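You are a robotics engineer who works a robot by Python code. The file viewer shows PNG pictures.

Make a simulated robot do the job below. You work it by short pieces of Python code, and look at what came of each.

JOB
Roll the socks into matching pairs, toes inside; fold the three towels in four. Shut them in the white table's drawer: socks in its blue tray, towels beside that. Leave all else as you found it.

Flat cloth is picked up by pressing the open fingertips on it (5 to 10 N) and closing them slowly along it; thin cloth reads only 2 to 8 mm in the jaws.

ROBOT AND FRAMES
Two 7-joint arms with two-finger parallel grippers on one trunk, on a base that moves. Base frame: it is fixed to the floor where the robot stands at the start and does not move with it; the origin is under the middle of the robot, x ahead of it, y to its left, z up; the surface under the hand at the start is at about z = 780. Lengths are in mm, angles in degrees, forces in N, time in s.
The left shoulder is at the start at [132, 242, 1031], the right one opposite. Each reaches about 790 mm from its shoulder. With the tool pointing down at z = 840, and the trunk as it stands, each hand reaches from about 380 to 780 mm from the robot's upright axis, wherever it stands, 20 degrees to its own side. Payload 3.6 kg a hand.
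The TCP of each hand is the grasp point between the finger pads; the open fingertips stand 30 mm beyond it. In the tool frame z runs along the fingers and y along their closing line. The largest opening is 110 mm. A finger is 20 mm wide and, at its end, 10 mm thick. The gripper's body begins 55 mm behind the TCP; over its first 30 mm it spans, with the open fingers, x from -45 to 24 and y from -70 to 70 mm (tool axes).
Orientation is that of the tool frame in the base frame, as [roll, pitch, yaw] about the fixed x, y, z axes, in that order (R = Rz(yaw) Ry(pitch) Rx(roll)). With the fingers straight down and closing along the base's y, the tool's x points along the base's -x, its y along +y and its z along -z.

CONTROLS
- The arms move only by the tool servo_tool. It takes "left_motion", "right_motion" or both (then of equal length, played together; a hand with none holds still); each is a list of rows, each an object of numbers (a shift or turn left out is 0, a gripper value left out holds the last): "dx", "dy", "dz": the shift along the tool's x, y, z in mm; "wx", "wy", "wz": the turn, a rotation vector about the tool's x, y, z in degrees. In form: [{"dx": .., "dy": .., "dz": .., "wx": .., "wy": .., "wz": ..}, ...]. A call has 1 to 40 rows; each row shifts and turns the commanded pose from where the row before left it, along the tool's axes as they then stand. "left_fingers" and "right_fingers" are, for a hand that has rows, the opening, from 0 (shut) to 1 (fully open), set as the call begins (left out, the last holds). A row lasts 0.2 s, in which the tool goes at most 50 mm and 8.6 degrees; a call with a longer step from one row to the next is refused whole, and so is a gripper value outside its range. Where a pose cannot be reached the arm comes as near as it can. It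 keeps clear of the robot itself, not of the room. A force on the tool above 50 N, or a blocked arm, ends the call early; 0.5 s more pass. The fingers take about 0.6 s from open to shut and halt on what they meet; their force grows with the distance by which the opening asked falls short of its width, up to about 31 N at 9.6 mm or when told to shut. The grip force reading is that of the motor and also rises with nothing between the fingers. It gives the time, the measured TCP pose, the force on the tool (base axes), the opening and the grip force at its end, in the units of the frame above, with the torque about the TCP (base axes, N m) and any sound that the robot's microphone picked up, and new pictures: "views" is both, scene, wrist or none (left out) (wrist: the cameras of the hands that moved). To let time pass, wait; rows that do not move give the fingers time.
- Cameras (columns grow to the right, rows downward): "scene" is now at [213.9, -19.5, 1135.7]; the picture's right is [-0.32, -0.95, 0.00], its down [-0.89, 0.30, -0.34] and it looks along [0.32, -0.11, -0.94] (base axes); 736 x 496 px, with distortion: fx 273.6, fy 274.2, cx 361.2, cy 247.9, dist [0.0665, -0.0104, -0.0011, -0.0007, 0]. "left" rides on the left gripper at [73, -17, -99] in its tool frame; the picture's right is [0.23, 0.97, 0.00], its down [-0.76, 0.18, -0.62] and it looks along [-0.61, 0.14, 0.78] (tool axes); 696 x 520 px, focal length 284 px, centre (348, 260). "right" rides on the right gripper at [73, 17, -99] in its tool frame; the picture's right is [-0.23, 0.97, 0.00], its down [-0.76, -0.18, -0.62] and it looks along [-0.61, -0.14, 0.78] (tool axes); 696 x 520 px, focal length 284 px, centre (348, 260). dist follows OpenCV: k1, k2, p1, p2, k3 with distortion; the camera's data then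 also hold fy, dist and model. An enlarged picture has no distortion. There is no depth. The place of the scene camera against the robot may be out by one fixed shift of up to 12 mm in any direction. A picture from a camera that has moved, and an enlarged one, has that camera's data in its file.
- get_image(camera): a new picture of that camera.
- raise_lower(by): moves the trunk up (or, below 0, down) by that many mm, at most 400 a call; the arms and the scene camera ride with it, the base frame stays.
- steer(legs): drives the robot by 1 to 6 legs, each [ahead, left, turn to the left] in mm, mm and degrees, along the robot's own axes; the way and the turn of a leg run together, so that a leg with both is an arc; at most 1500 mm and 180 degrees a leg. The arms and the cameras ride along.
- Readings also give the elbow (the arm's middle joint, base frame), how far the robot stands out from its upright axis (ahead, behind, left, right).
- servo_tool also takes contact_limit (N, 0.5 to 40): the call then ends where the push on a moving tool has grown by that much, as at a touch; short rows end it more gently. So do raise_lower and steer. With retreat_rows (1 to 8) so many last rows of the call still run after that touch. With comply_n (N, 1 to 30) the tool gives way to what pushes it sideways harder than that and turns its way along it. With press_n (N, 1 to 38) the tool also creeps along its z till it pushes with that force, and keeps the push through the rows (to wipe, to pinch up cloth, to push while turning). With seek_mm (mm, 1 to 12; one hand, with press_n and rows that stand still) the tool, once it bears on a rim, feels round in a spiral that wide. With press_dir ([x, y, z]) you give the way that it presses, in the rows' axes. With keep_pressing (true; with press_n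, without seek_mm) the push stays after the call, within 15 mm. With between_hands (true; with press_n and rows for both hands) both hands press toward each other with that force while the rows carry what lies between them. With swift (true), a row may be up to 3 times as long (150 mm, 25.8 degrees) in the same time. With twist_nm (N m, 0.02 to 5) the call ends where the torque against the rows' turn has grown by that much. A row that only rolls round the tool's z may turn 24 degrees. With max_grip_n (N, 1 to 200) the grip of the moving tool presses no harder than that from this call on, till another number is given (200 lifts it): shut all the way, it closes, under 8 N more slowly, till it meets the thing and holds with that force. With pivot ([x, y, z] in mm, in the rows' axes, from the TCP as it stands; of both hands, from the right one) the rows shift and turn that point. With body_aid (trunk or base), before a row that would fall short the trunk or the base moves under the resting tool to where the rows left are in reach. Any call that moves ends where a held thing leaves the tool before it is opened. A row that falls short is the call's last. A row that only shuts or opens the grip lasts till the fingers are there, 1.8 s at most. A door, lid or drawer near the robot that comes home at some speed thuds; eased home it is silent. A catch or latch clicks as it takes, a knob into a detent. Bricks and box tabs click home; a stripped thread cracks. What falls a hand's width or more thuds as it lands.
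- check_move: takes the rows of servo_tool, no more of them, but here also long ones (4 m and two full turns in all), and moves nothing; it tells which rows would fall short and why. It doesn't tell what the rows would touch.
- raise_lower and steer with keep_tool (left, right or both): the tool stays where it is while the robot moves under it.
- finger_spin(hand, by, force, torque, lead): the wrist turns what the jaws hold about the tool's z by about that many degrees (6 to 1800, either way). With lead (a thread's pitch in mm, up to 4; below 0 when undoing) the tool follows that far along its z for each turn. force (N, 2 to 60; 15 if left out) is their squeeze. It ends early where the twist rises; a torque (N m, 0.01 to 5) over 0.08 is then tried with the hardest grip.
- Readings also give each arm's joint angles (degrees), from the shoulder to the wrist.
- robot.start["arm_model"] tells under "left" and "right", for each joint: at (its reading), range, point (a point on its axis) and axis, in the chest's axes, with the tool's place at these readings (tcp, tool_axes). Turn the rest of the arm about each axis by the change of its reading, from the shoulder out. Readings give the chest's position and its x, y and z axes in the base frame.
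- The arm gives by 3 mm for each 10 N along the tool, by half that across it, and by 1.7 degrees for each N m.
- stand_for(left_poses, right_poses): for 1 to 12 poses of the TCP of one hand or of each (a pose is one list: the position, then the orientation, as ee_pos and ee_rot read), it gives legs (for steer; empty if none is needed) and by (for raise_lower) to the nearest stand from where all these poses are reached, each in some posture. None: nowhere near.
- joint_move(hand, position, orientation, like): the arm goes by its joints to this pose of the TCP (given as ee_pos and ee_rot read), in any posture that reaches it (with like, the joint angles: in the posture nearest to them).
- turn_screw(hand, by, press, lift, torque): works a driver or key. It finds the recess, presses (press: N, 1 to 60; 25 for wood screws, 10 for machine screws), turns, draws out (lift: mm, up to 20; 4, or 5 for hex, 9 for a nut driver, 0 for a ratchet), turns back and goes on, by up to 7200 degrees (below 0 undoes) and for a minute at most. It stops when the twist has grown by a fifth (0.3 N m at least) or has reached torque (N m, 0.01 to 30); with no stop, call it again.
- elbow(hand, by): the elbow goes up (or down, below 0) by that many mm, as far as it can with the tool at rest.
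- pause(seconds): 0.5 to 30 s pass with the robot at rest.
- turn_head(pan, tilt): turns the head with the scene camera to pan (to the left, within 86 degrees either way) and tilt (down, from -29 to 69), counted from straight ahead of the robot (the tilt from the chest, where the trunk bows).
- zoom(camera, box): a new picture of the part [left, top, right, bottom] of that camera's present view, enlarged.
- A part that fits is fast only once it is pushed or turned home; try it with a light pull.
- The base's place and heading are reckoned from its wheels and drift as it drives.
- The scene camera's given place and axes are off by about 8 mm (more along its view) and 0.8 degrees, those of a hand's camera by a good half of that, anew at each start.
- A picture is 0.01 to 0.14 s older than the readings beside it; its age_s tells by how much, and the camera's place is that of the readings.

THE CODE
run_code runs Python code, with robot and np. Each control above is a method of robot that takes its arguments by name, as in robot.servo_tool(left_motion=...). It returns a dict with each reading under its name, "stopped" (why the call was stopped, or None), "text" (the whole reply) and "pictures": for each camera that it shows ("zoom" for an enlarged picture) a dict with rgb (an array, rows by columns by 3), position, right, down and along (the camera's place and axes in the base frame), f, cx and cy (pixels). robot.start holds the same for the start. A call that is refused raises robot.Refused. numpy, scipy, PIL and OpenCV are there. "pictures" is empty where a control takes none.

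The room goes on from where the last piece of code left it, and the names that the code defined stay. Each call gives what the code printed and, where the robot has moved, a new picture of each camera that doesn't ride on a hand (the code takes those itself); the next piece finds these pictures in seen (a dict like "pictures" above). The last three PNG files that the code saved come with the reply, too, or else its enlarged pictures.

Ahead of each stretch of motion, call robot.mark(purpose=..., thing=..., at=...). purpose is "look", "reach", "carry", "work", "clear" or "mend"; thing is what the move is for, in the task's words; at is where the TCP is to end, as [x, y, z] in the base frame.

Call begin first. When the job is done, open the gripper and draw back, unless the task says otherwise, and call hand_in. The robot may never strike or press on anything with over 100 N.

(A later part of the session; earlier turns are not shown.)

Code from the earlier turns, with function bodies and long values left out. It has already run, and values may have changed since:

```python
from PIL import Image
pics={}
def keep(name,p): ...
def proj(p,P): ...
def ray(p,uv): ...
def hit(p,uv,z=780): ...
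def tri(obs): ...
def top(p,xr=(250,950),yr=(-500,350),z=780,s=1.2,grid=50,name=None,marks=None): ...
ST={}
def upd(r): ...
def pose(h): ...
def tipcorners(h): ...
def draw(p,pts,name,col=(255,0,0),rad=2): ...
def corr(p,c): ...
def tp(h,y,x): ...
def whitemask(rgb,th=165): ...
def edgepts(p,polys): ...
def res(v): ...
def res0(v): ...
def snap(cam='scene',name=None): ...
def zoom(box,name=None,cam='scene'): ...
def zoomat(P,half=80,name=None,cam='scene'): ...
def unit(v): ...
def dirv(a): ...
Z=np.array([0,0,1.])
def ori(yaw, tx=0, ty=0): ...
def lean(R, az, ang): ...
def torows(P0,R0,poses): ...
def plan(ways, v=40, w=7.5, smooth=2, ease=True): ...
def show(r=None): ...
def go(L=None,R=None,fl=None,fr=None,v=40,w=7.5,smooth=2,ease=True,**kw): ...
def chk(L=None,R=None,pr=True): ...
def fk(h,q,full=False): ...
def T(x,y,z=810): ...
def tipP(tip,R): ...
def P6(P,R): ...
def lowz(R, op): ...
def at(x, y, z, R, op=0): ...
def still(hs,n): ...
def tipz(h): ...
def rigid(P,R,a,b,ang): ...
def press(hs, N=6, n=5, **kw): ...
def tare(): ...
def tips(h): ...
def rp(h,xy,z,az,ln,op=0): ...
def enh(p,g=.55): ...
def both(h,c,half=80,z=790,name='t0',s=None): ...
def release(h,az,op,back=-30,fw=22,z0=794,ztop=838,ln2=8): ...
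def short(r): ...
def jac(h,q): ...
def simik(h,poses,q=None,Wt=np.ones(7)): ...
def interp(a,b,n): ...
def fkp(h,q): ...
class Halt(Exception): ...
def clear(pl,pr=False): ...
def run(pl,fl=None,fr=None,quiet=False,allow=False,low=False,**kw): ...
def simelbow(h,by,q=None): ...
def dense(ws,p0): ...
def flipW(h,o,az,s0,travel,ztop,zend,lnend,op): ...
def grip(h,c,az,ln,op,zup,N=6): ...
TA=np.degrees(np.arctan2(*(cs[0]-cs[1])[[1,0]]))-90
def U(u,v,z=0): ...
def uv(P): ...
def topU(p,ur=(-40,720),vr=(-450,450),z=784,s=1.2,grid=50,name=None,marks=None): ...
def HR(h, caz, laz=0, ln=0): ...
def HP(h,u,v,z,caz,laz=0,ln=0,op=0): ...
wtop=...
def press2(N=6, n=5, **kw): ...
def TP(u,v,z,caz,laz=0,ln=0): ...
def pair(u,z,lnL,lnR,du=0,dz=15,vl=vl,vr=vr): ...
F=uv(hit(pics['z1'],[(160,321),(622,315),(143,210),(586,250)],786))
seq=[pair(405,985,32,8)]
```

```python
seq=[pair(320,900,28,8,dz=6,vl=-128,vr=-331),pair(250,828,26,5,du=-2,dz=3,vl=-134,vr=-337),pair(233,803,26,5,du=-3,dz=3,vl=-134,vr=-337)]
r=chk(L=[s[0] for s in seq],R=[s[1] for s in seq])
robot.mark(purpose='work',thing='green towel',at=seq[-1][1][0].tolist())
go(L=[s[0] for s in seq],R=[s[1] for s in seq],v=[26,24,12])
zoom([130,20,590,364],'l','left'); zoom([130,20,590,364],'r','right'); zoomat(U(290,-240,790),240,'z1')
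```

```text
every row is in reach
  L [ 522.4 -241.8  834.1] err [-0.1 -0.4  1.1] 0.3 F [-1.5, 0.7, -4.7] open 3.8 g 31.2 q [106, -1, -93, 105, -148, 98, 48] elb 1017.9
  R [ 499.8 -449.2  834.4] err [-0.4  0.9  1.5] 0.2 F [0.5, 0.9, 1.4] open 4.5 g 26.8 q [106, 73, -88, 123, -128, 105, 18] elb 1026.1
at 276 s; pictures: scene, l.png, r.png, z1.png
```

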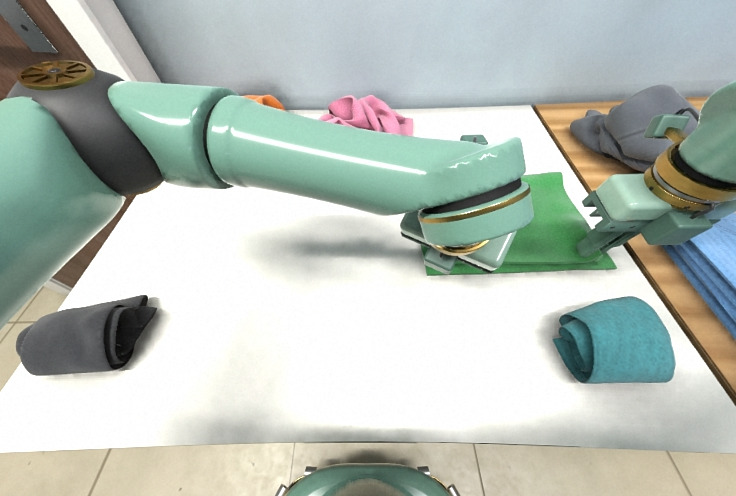

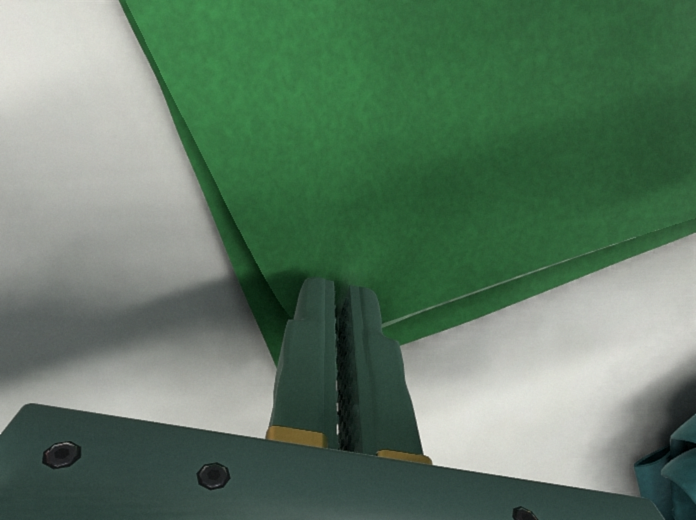

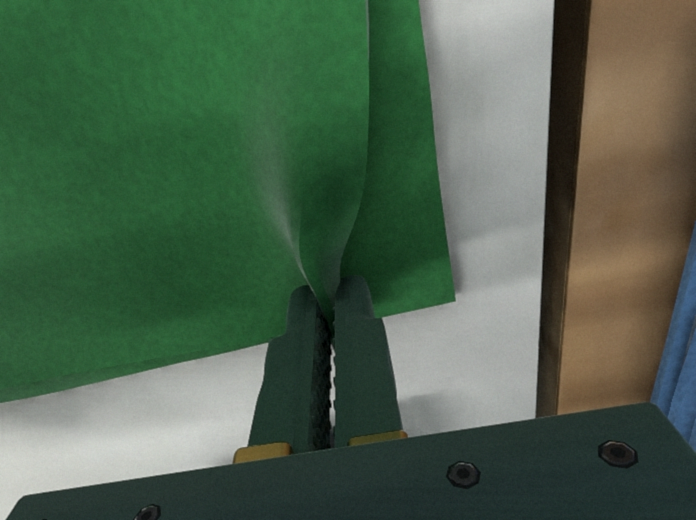

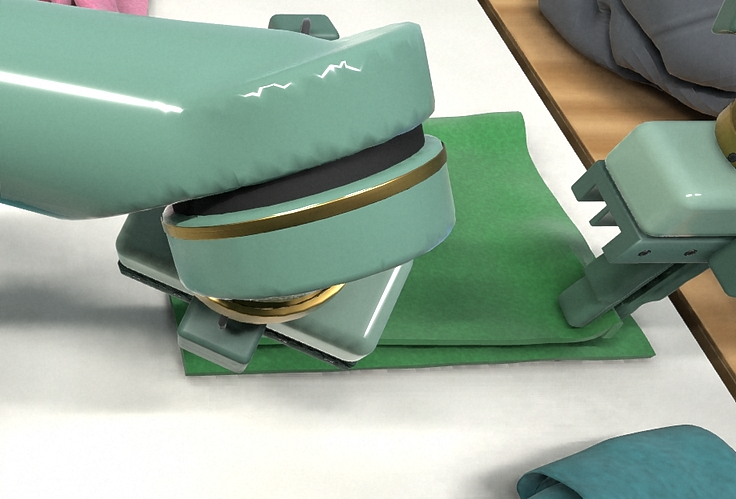

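```python
l,r_=pics['l'],pics['r']
print('L lower side',uv(hit(l,[(160,90),(272,365)],786)).round(0).tolist(),'upper side',uv(hit(l,[(205,165),(290,320)],802)).round(0).tolist())
print('L lower near',uv(hit(l,[(410,343),(690,234)],786)).round(0).tolist(),'upper near',uv(hit(l,[(390,325),(690,220)],803)).round(0).tolist())
print('R lower',uv(hit(r_,[(455,300),(420,10),(20,400)],786)).round(0).tolist(),'upper side',uv(hit(r_,[(368,10),(365,150)],806)).round(0).tolist(),'upper near',uv(hit(r_,[(20,398),(265,345)],803)).round(0).tolist())
print('head lower',uv(hit(pics['z1'],[(186,375),(654,355)],786)).round(0).tolist(),'upper',uv(hit(pics['z1'],[(390,342),(560,342)],803)).round(0).tolist(),'fold',uv(hit(pics['z1'],[(523,113)],800)).round(0))
print(uv(tips('left')),uv(tips('right')))
```

```text
L lower side [[315.0, -100.0, 786.0], [210.0, -103.0, 786.0]] upper side [[285.0, -107.0, 802.0], [228.0, -117.0, 802.0]]
L lower near [[200.0, -160.0, 786.0], [206.0, -286.0, 786.0]] upper near [[214.0, -151.0, 803.0], [215.0, -270.0, 803.0]]
R lower [[216.0, -379.0, 786.0], [308.0, -376.0, 786.0], [209.0, -176.0, 786.0]] upper side [[310.0, -360.0, 806.0], [280.0, -354.0, 806.0]] upper near [[220.0, -195.0, 803.0], [222.0, -304.0, 803.0]]
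head lower [[202.0, -103.0, 786.0], [214.0, -377.0, 786.0]] upper [[213.0, -217.0, 803.0], [213.0, -312.0, 803.0]] fold [ 409. -372.  800.]
[ 229.84329611 -134.35906072  807.06768936] [ 232.33876083 -336.1318498   804.50525975]
at 276 s; pictures: none, as the robot has not moved
```

```python
Lw=[HP('left',219,-136,792,-30,-30,26,4)]; Rw=[HP('right',227,-339,792,0,0,5,4)]
robot.mark(purpose='work',thing='green towel',at=Rw[-1][0].tolist())
go(L=Lw,R=Rw,v=8)
robot.mark(purpose='clear',thing='green towel',at=(Rw[-1][0]+80*Z).tolist())
run({'left':Lw*2,'right':Rw*2},fl=42,fr=46,quiet=True)
Lw=[HP('left',219,-134,830,-30,-30,26,4),TP(250,-30,880,-60,-75,18)]; Rw=[HP('right',227,-339,830,0,0,5,4),TP(260,-400,900,20,0,5)]
go(L=Lw,R=Rw,v=[18,35])
S=zoomat(U(300,-240,790),250,'z1'); topU(S,ur=(160,460),vr=(-420,-60),z=790,s=2.5,grid=20,name='t0'); snap('left','l')
```

```text
L [ 511.6 -241.3  823.5] err [0.3 0.3 0.2] 0.1 F [-0.8, 0.2, -2.5] open 3.8 g 30.6 q [107, -2, -96, 107, -148, 96, 53] elb 1022.0
  R [ 494.4 -451.1  822.6] err [ 0.4  0.  -0.2] 0.2 F [0.5, 1.3, 1.8] open 4.5 g 26.6 q [104, 74, -89, 124, -128, 103, 19] elb 1022.1
  L [ 569.  -140.9  908.3] err [ 0.7  0.2 -0.2] 0.6 F [-1.2, 0.7, -4.5] open 41.9 g 0.0 q [114, 22, -85, 108, -114, 92, -1] elb 1059.9
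  R [ 518.1 -516.6  930.1] err [1.4 0.  0.2] 0.2 F [0.5, 1.0, 1.3] open 45.8 g 0.0 q [120, 74, -87, 109, -127, 122, -26] elb 1053.9
at 280 s; pictures: scene, z1.png, t0.png, l.png
```

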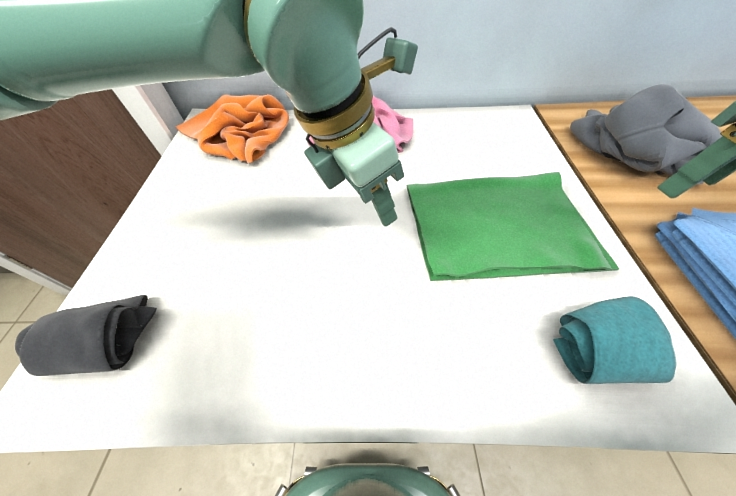

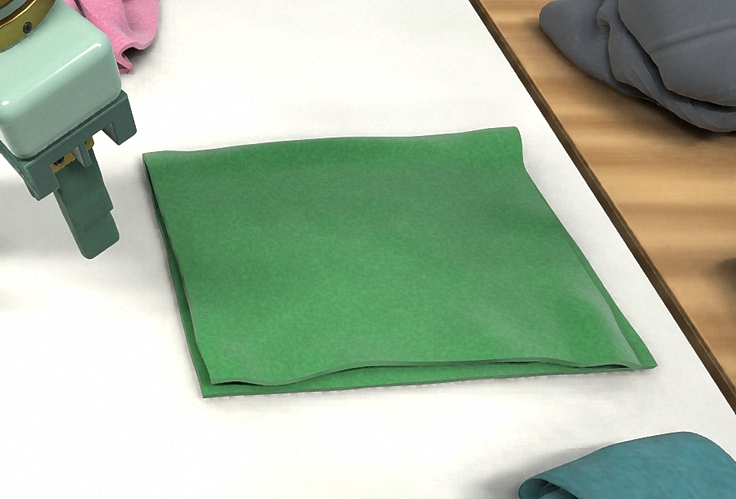

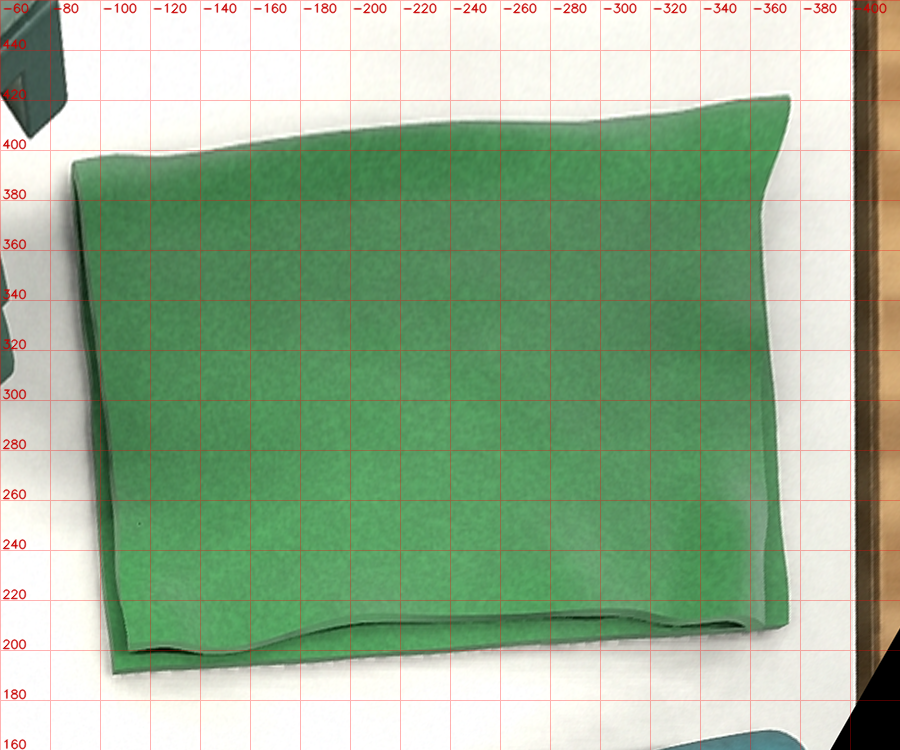

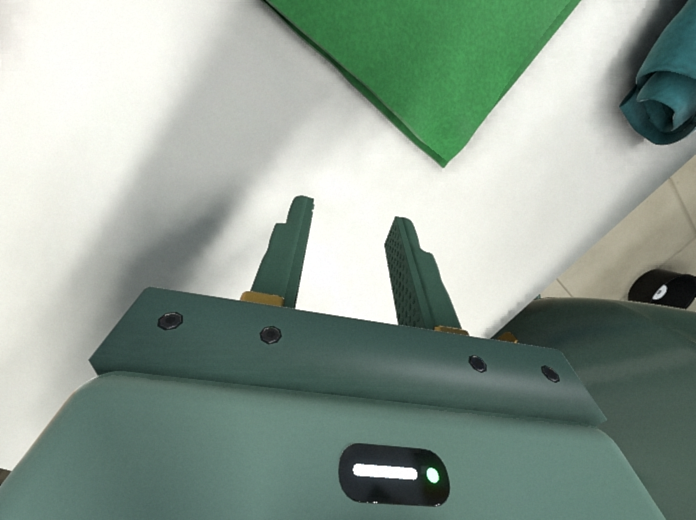

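```python
tare(); azt=-85.5; az=azt+TA; d=dirv(az)
c=U(297,-115)
Rw=[TP(285,-230,880,10,-85,5),rp('right',c,818,az,9,46),rp('right',c,800,az,9,46)]
Lw=[TP(290,110,920,-45,-45,15),TP(330,190,950,-30,-30,15),TP(330,190,950,-30,-30,15)]
r=chk(L=Lw,R=Rw)
if 'every row' in r['text']:
    robot.mark(purpose='reach',thing='green towel',at=Rw[-1][0].tolist())
    go(L=Lw,R=Rw,fr=46,v=[40,35,14])
    Image.fromarray(wtop('right',(297,-115),z=787)).save('t0.png'); zoom([130,20,590,364],'r','right')
```

```text
every row is in reach
  L [677.1  58.7 979.8] err [-0.7 -0.1  0.8] 0.3 F [-1.6, 1.2, -5.0] open 41.9 g 0.1 q [126, 48, -89, 104, -115, 106, -6] elb 1103.0
  R [ 600.7 -236.9  834.3] err [-1.6  0.2 -0.5] 0.5 F [0.2, 0.8, 1.5] open 45.8 g 0.0 q [107, 24, -90, 98, -136, 122, 28] elb 1025.0
at 283 s; pictures: scene, t0.png, r.png
```

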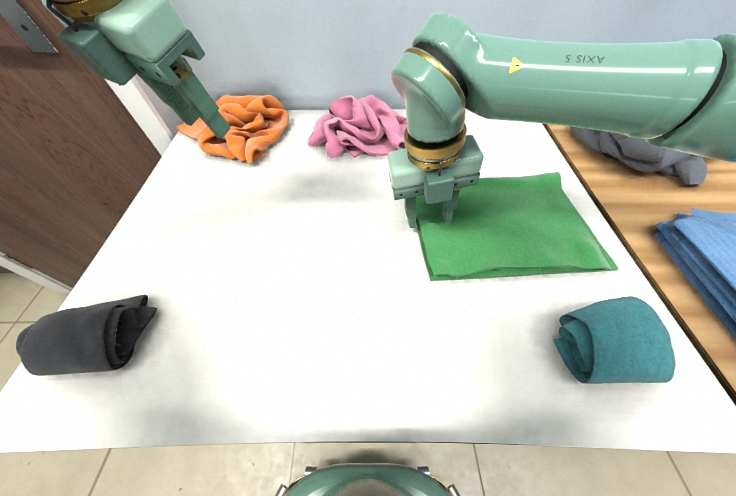

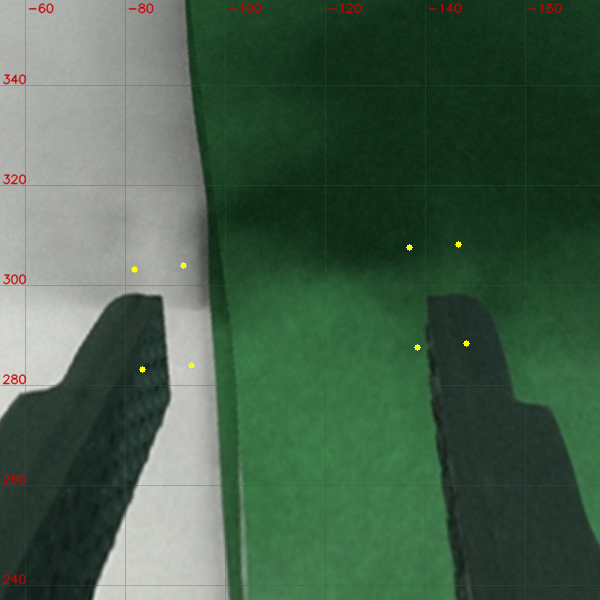

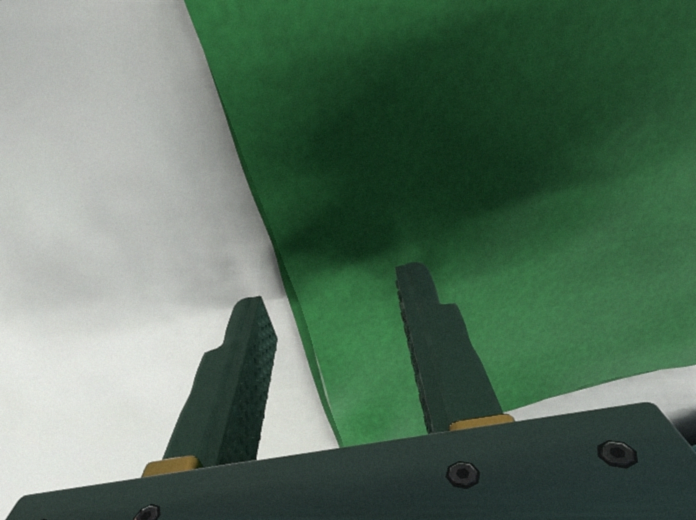

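```python
tare()
robot.mark(purpose='reach',thing='green towel',at=rp('right',c,782,az,9,46)[0].tolist())
go(R=[rp('right',c+d,783.5,az,9,46)],v=12,quiet=True)
press(['right'],7,n=5); print(tipz('right'),ST['right_wrist_torque'])
press(['right'],7,n=4,fr=0,max_grip_n=25)
zoom([130,20,590,364],'r','right'); zoomat(U(300,-230,790),250,'z1')
```

```text
R [ 602.7 -238.6  815.1] err [-0.1 -0.4 -2.4] 0.4 F [0.9, 1.4, 9.8] open 45.8 g 0.1 q [105, 24, -91, 97, -137, 119, 28] elb 1012.9
780.3538319289315 [0.17, -0.12, 0.02]
  R [ 602.5 -239.3  814.4] err [-0.2 -0.7 -0.7] 0.5 F [0.9, -0.4, 8.4] open 13.1 g 19.9 q [105, 24, -91, 97, -137, 120, 28] elb 1012.8
at 287 s; pictures: scene, r.png, z1.png
```

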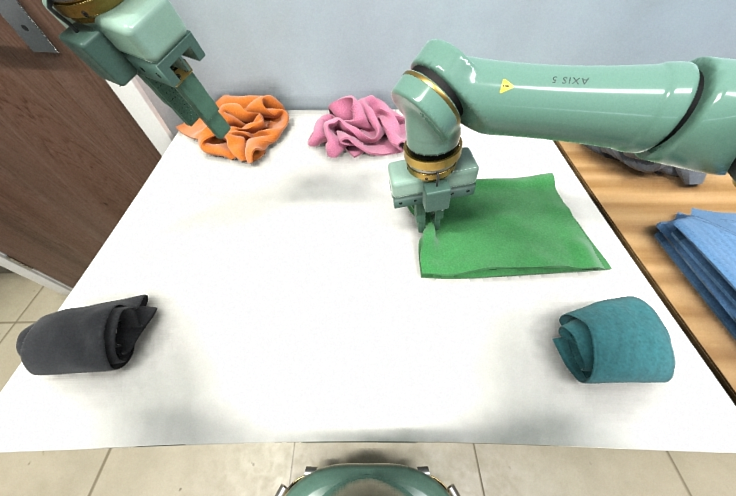

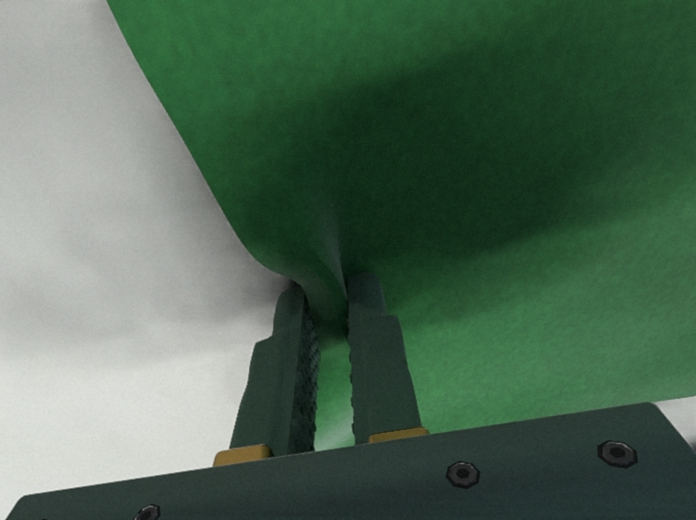

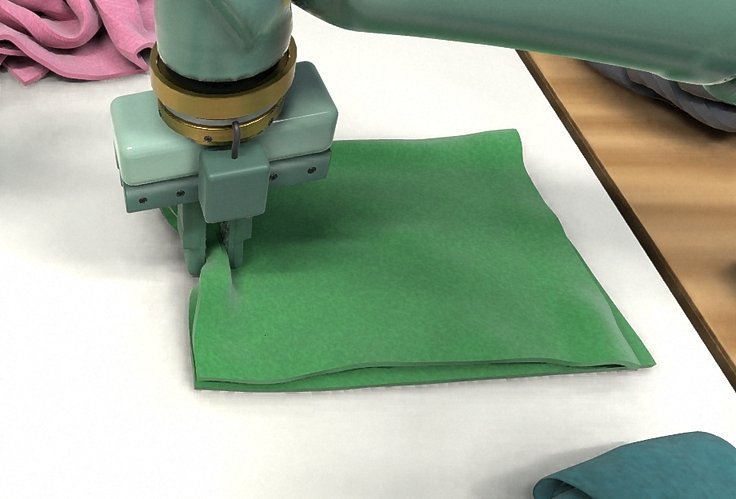

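```python
o=tips('right')*[1,1,0]
W=[rp('right',o+s*d,z,az,ln,12) for s,z,ln in[(-22,797,9),(-14,830,2),(22,864,-10),(70,874,-21),(125,858,-31),(164,826,-37)]]
r=chk(R=W+[rp('right',o+180*d,795,az,-38,12)])
if 'every row' in r['text']:
    robot.mark(purpose='work',thing='green towel',at=W[-1][0].tolist())
    go(R=W,v=[14,18,22,22,22,16])
    snap('right','r'); zoomat(U(300,-250,810),200,'z1')
```

```text
every row is in reach
  R [ 587.4 -425.9  855.6] err [ 0.7 -0.4 -4. ] 0.1 F [0.4, 1.5, 0.4] open 13.4 g 21.0 q [85, 61, -61, 91, -98, 101, -9] elb 974.0
at 291 s; pictures: scene, r.png, z1.png
```

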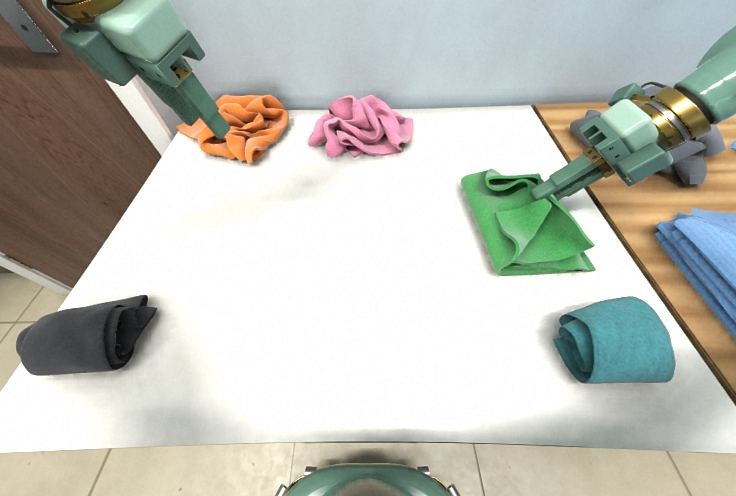

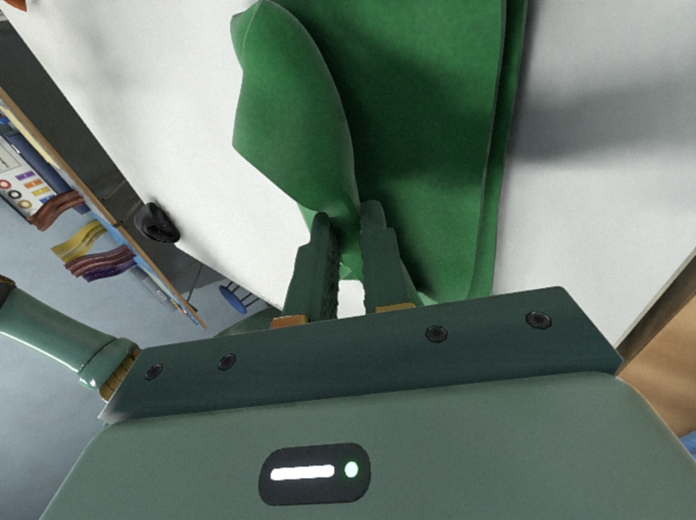

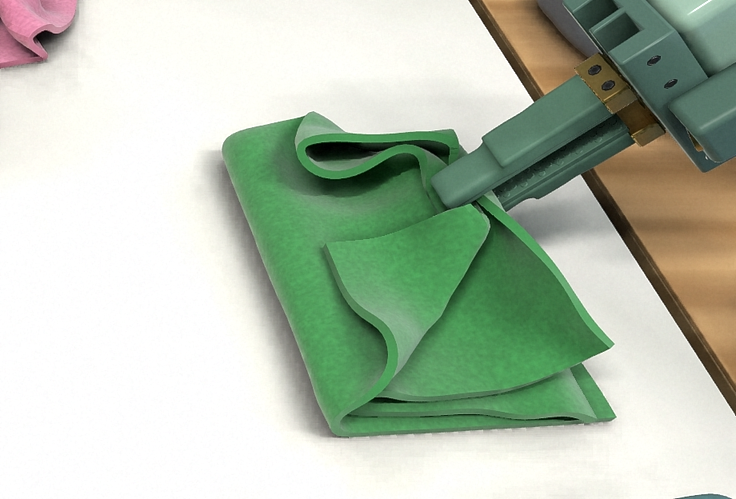

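```python
print('lower right edge',uv(hit(pics['r'],[(528,10),(505,170),(495,280)],786)).round(0).tolist(),'second',uv(hit(pics['r'],[(502,10),(487,170)],795)).round(0).tolist())
print('head',uv(hit(pics['z1'],[(615,418),(335,436)],786)).round(0).tolist(),uv(hit(pics['z1'],[(222,150),(328,420)],798)).round(0).tolist(),uv(tips('right')))
```

```text
lower right edge [[385.0, -337.0, 786.0], [327.0, -340.0, 786.0], [255.0, -346.0, 786.0]] second [[387.0, -331.0, 795.0], [330.0, -334.0, 795.0]]
head [[211.0, -347.0, 786.0], [201.0, -207.0, 786.0]] [[393.0, -187.0, 798.0], [203.0, -200.0, 798.0]] [ 311.08129259 -280.9742528   831.67248214]
at 291 s; pictures: none, as the robot has not moved
```

```python
W=[rp('right',o+188*d,801,az,-44,12)]
robot.mark(purpose='work',thing='green towel',at=W[-1][0].tolist())
go(R=W,v=10); zoomat(U(300,-260,810),200,'z0')
W=[rp('right',o+190*d,799,az,-44,30),rp('right',o+212*d,812,az,-42,30),rp('right',o+222*d,870,az,-25,30),rp('right',o+215*d,900,az,-10,30)]
robot.mark(purpose='clear',thing='green towel',at=W[-1][0].tolist())
go(R=W,fr=30,v=[3,10,20,20])
zoomat(U(300,-260,810),200,'z1'); snap('right','r')
```

```text
R [ 584.1 -452.8  833.8] err [-0.4 -0.6  0.1] 0.0 F [0.5, 1.6, 0.5] open 13.6 g 20.7 q [80, 63, -60, 84, -91, 100, -19] elb 964.0
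  R [ 583.  -462.9  933.6] err [-0.5  0.6 -0.3] 0.3 F [0.4, 1.0, 0.9] open 29.6 g 0.1 q [108, 59, -73, 94, -124, 126, -12] elb 1038.9
at 295 s; pictures: scene, z0.png, z1.png, r.png
```

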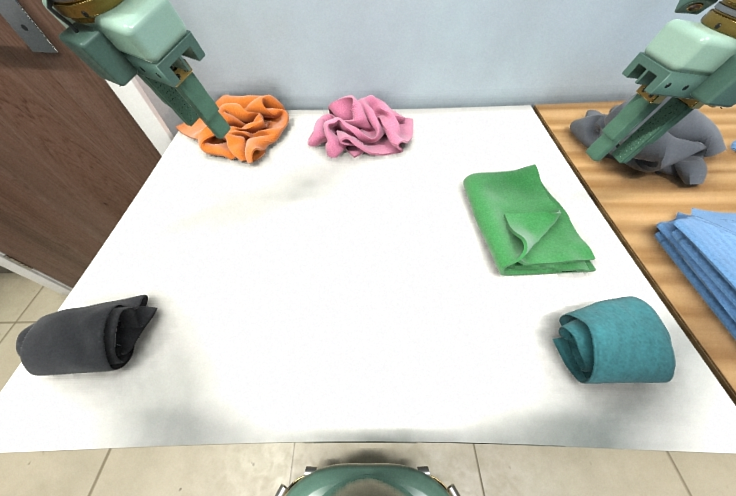

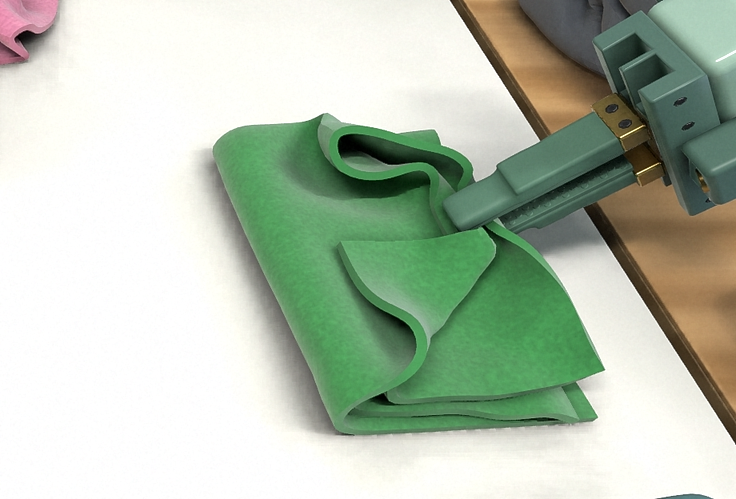

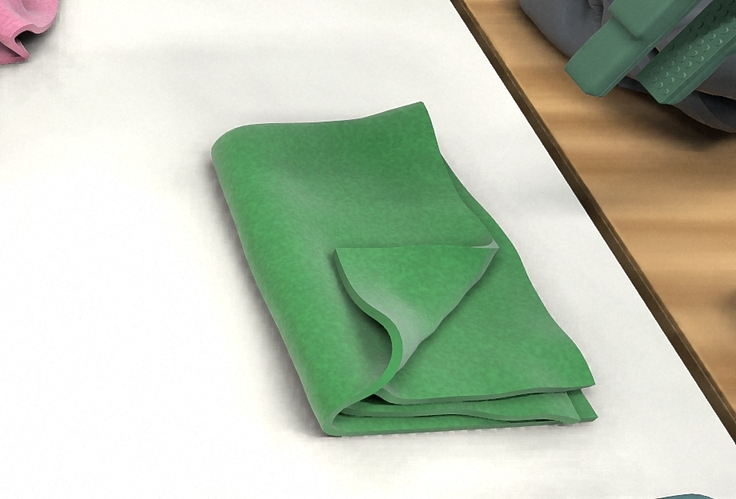

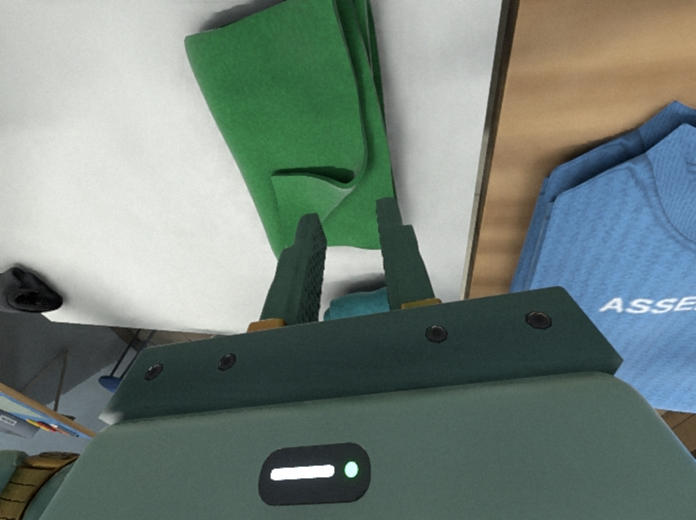

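```python
zr=zoom([230,130,400,257],'r','right'); zs=pics['z1']
for a,b in[((336,250),(272,176)),((497,245),(353,178)),((422,102),None)]:
    if b: X,e=tri([(zs,a),(snap('right'),b)]); print(uv(X).round(0),e)
print(uv(hit(zs,[(594,385),(596,418)],792)).round(0))
```

```text
[ 304. -238.  806.] [array([0.1, 0.1]), array([-0., -0.])]
[ 299. -315.  816.] [array([-4.1, -1.5]), array([2. , 1.5])]
[[ 226. -349.  792.]
 [ 207. -341.  792.]]
at 295 s; pictures: r.png
```

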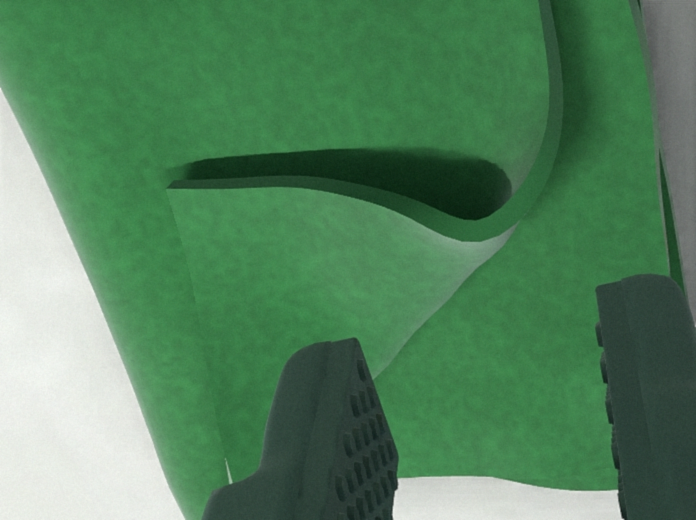

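```python
W=[TP(335,-262,835,25),TP(325,-260,804,40),TP(270,-300,803,40),TP(240,-325,812,40),TP(245,-335,880,30)]
robot.mark(purpose='mend',thing='green towel',at=W[3][0].tolist())
go(R=W,fr=0,v=[30,14,14,14,22],smooth=1)
zoomat(U(300,-260,810),200,'z1'); snap('right','r')
```

```text
R [ 514.6 -451.1  909.5] err [-0.4 -0.6 -0.5] 0.3 F [0.4, 1.2, 1.1] open 0.0 g 5.7 q [110, 67, -79, 115, -129, 126, -26] elb 1040.9
at 299 s; pictures: scene, z1.png, r.png
```

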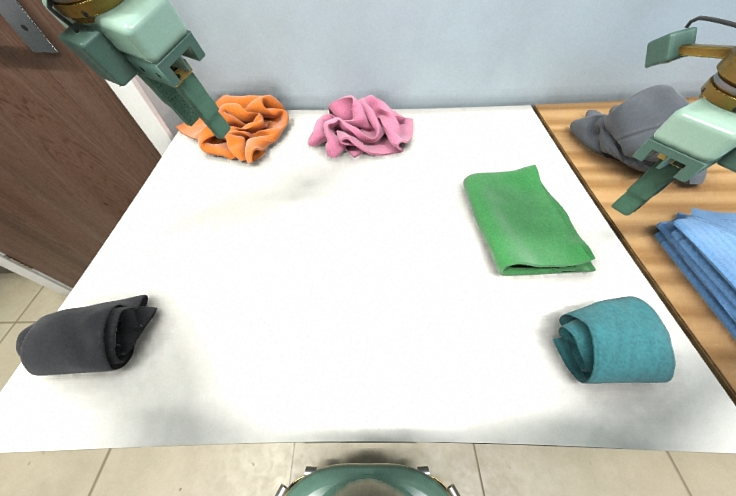

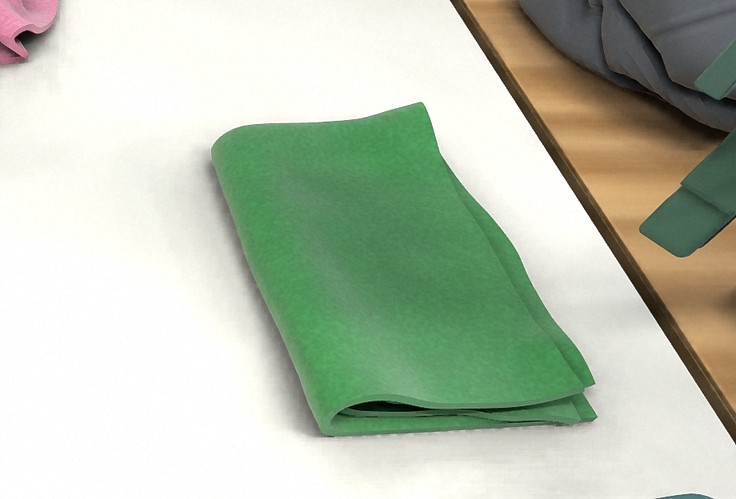

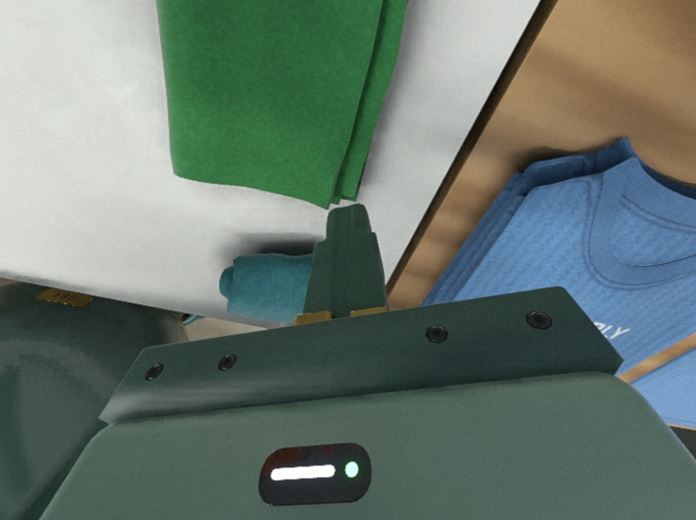

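```python
Lw=[TP(420,80,890,-15,-15,20),HP('left',478,14,825,-5,-12,22,36)]
Rw=[TP(255,-290,930,25,20,10),TP(250,-230,980,20,20,25)]
r=chk(L=Lw+[HP('left',500,12,782,-5,-12,22,36)],R=Rw+[Rw[-1]])
if 'every row' in r['text']:
    robot.mark(purpose='reach',thing='pink towel',at=Lw[-1][0].tolist())
    go(L=Lw,R=Rw,fl=36,fr=50,v=[35,20])
    Image.fromarray(wtop('left',(505,12),z=786)).save('t0.png'); snap('left','l'); zoomat(U(510,10,800),110,'z1')
```

```text
every row is in reach
  L [ 789.9 -139.7  857.9] err [-1.   0.   0.1] 0.1 F [-1.3, 1.3, -4.8] open 35.8 g 0.0 q [108, 8, -90, 61, -131, 88, 24] elb 1032.0
  R [ 525.  -350.1 1008.1] err [ 0.6 -0.1  0.9] 0.3 F [0.7, 0.9, 1.2] open 50.2 g 0.1 q [113, 59, -62, 128, -128, 121, 8] elb 1058.1
at 302 s; pictures: scene, t0.png, l.png, z1.png
```

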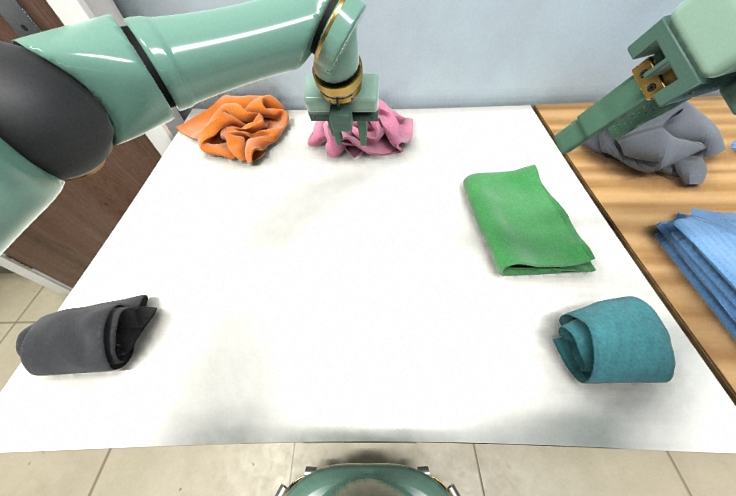

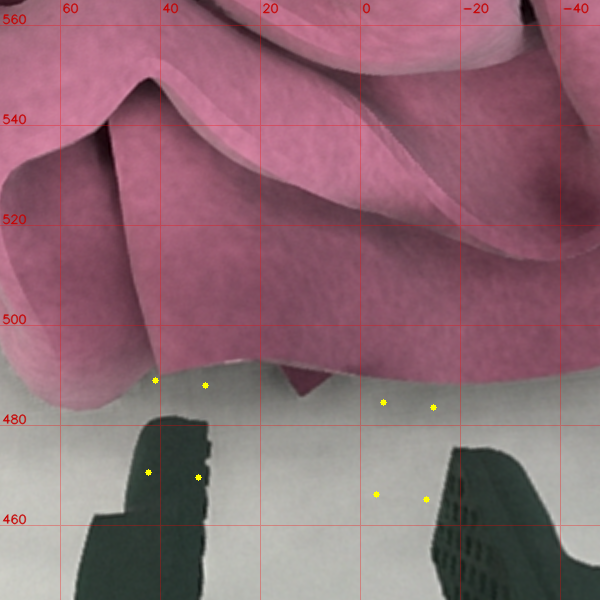

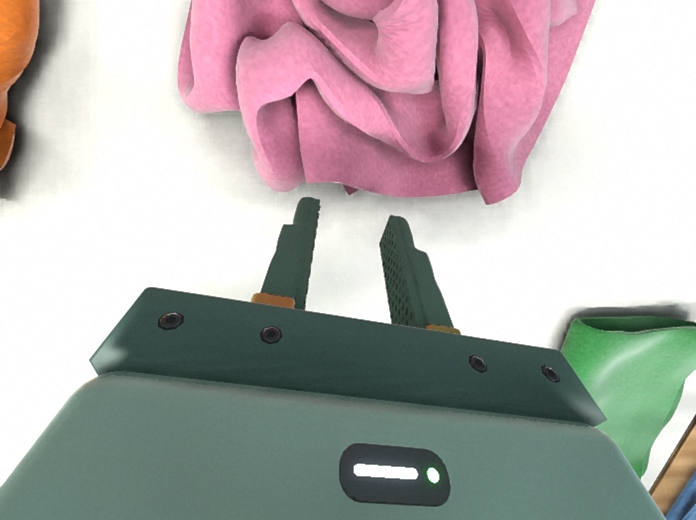

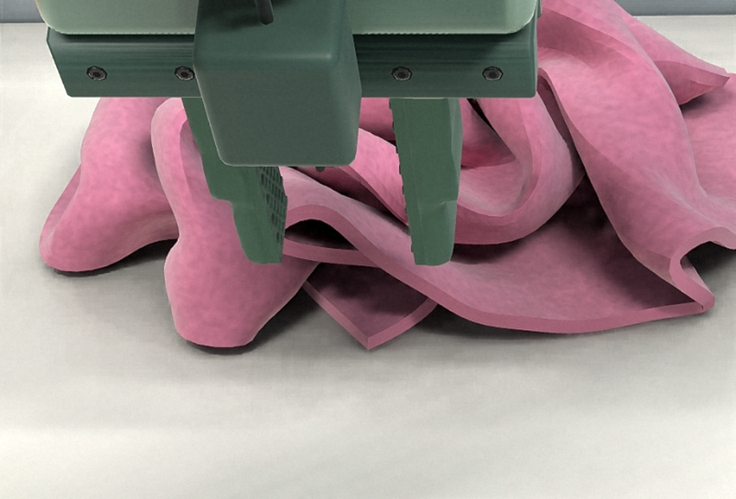

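```python
Image.fromarray(np.hstack([wtop('left',(525,-75),z=800),topU(pics['pinkC'],ur=(465,585),vr=(-135,-15),z=800,s=5,grid=20)])).save('t0.png')
zl=zoom([420,60,620,210],'l','left')
```

```text
at 302 s; pictures: t0.png, l.png
```

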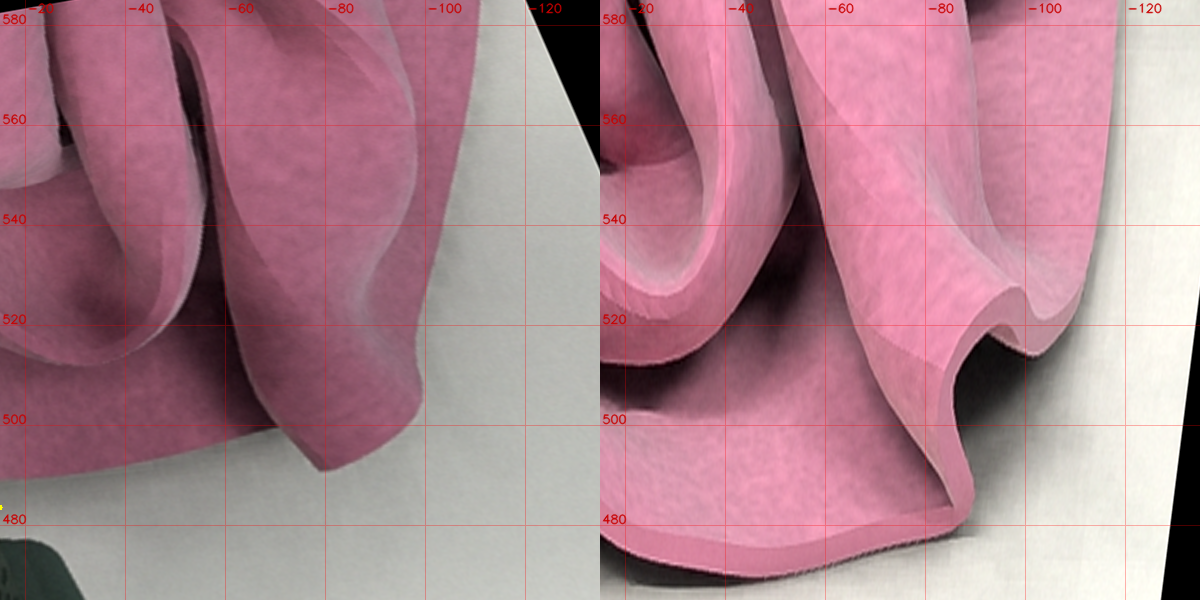

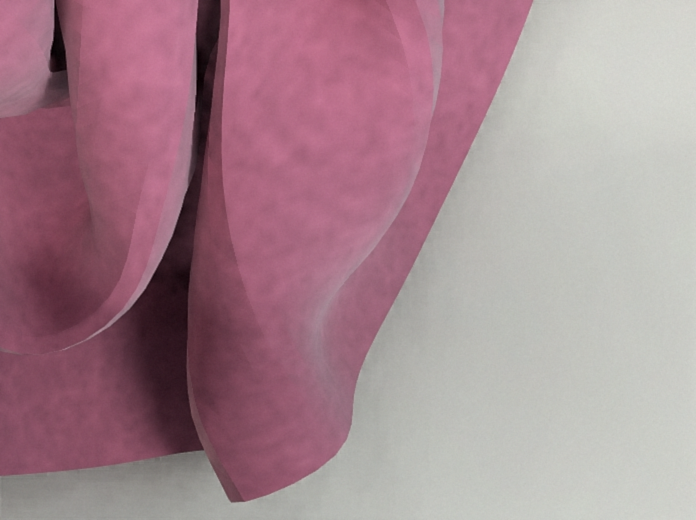

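```python
Lw=[TP(430,120,880,-15,-15,20),TP(360,210,900,-25,-25,15),TP(360,210,900,-25,-25,15)]
Rw=[TP(400,-130,900,15,15,22),HP('right',503,-82,835,12,12,23,50),HP('right',511,-81,790,12,12,23,50)]
r=chk(L=Lw,R=Rw)
if 'every row' in r['text']:
    robot.mark(purpose='reach',thing='pink towel',at=Rw[-1][0].tolist())
    go(L=Lw,R=Rw,fr=50,v=[40,30,14],smooth=1.5)
    zoom([130,20,590,364],'z0','right')
    run(still(['right'],4),fr=0,max_grip_n=25)
    zoom([130,20,590,364],'r','right')
```

```text
every row is in reach
  L [710.9  73.1 929.6] err [ 0.7 -0.   0.6] 0.2 F [-1.6, 1.2, -4.7] open 35.8 g 0.1 q [120, 48, -91, 100, -119, 100, -3] elb 1078.1
  R [ 807.6 -244.2  820.7] err [ 0.8 -0.8 -0.8] 0.3 F [0.8, 0.8, 1.5] open 50.2 g 0.0 q [99, 9, -77, 54, -142, 88, 6] elb 986.0
  R [ 807.9 -244.7  822.2] err [ 0.3 -0.5  1.5] 0.3 F [0.4, 0.8, 2.4] open 4.6 g 30.1 q [99, 9, -77, 54, -142, 88, 7] elb 985.9
at 308 s; pictures: scene, z0.png, r.png
```

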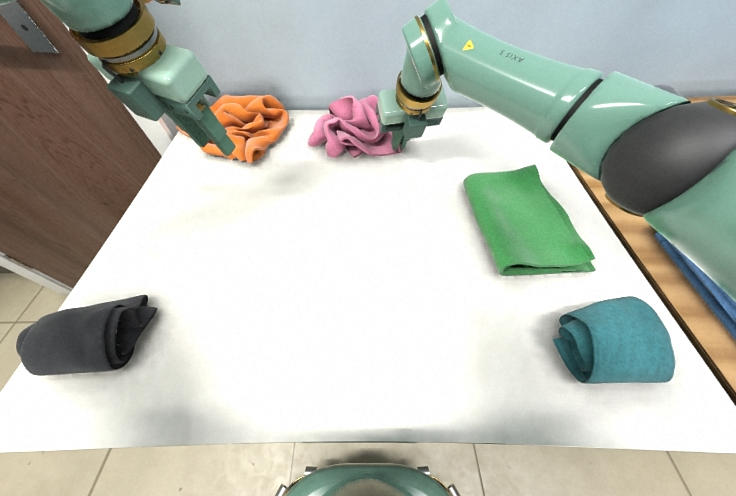

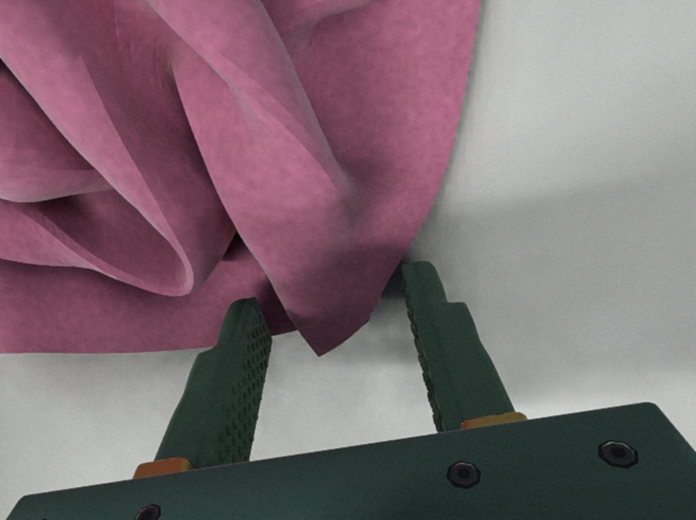

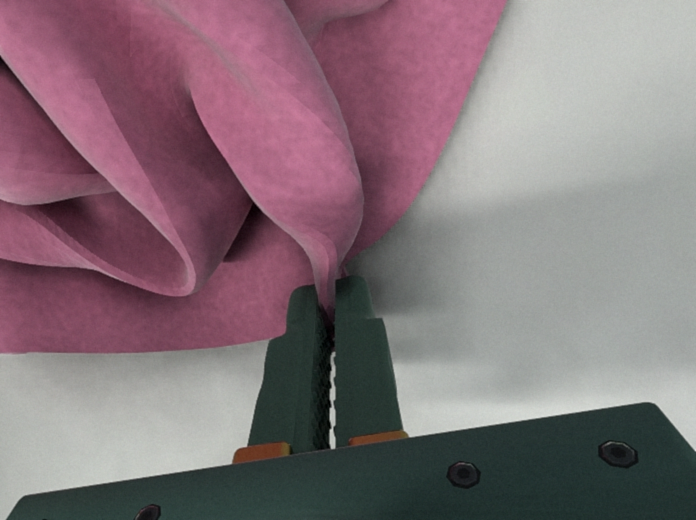

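```python
Rw=[TP(500,-72,880,12,12,25),TP(455,-40,1040,12,12,28),TP(400,0,1130,12,12,32)]
r=chk(R=Rw)
if 'every row' in r['text']:
    robot.mark(purpose='carry',thing='pink towel',at=Rw[-1][0].tolist())
    go(R=Rw,v=[20,30,28])
    upd(robot.pause(seconds=1.0))
    snap('right','r'); snap('left','l'); zoomat(U(400,0,930),330,'z1')
```

```text
every row is in reach
  R [ 706.9 -146.4 1155.5] err [ 0.7 -0.7  0.1] 0.2 F [0.8, 0.9, 0.9] open 4.5 g 30.0 q [136, 4, -75, 63, -136, 118, 8] elb 1182.0
at 313 s; pictures: scene, r.png, l.png, z1.png
```

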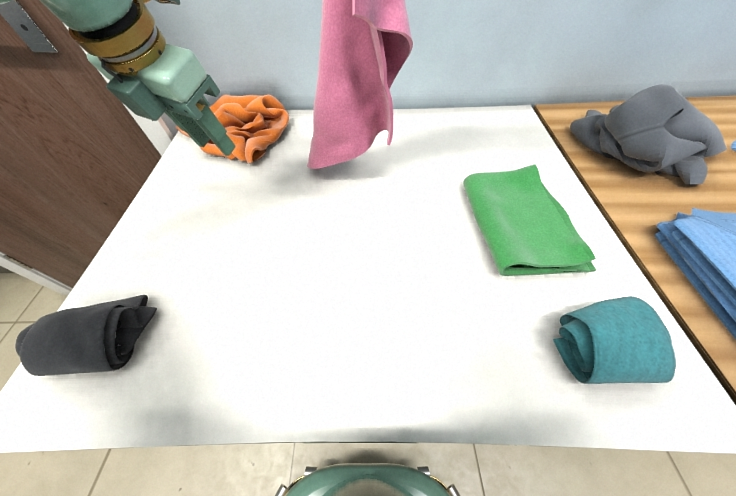

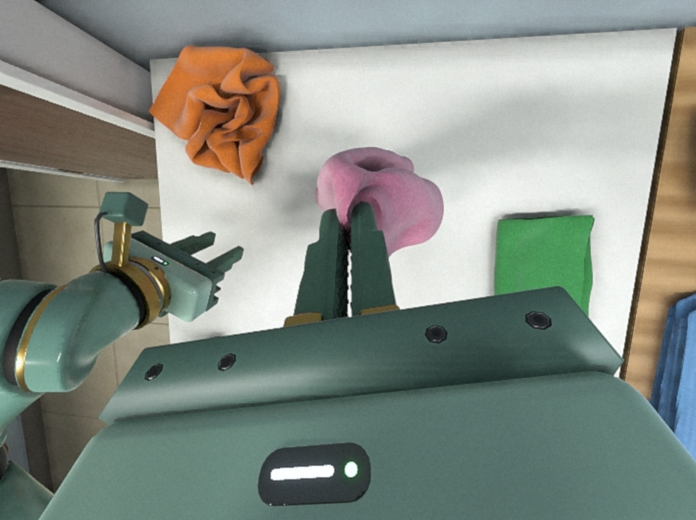

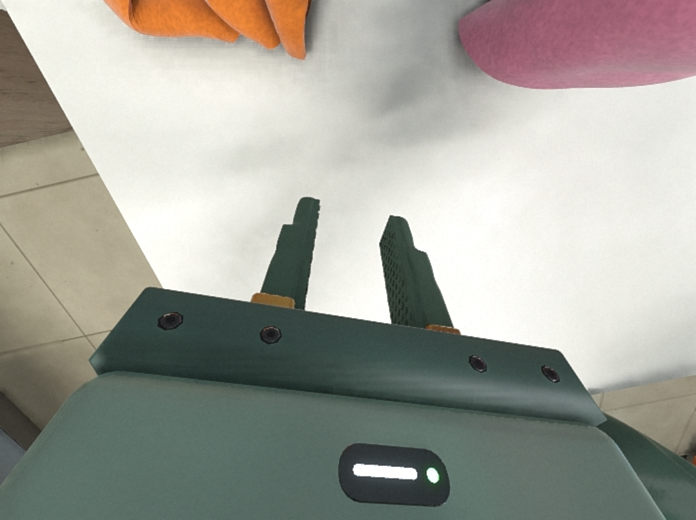

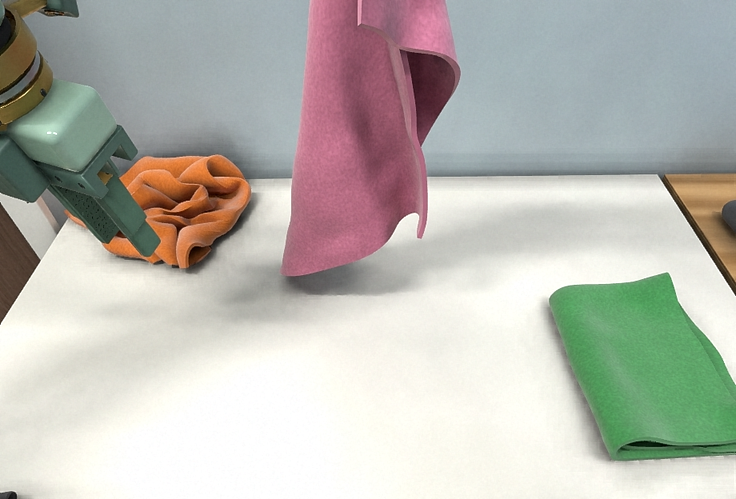

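```python
robot.mark(purpose='look',thing='pink towel',at=pose('right')[0].tolist())
upd(robot.turn_head(pan=0,tilt=38))
zoomat(U(400,0,1030),170,'z1'); zoomat(U(410,0,880),170,'z2'); zoom([290,120,470,255],'z3','right')
```

```text
at 315 s; pictures: scene, z1.png, z2.png, z3.png
```

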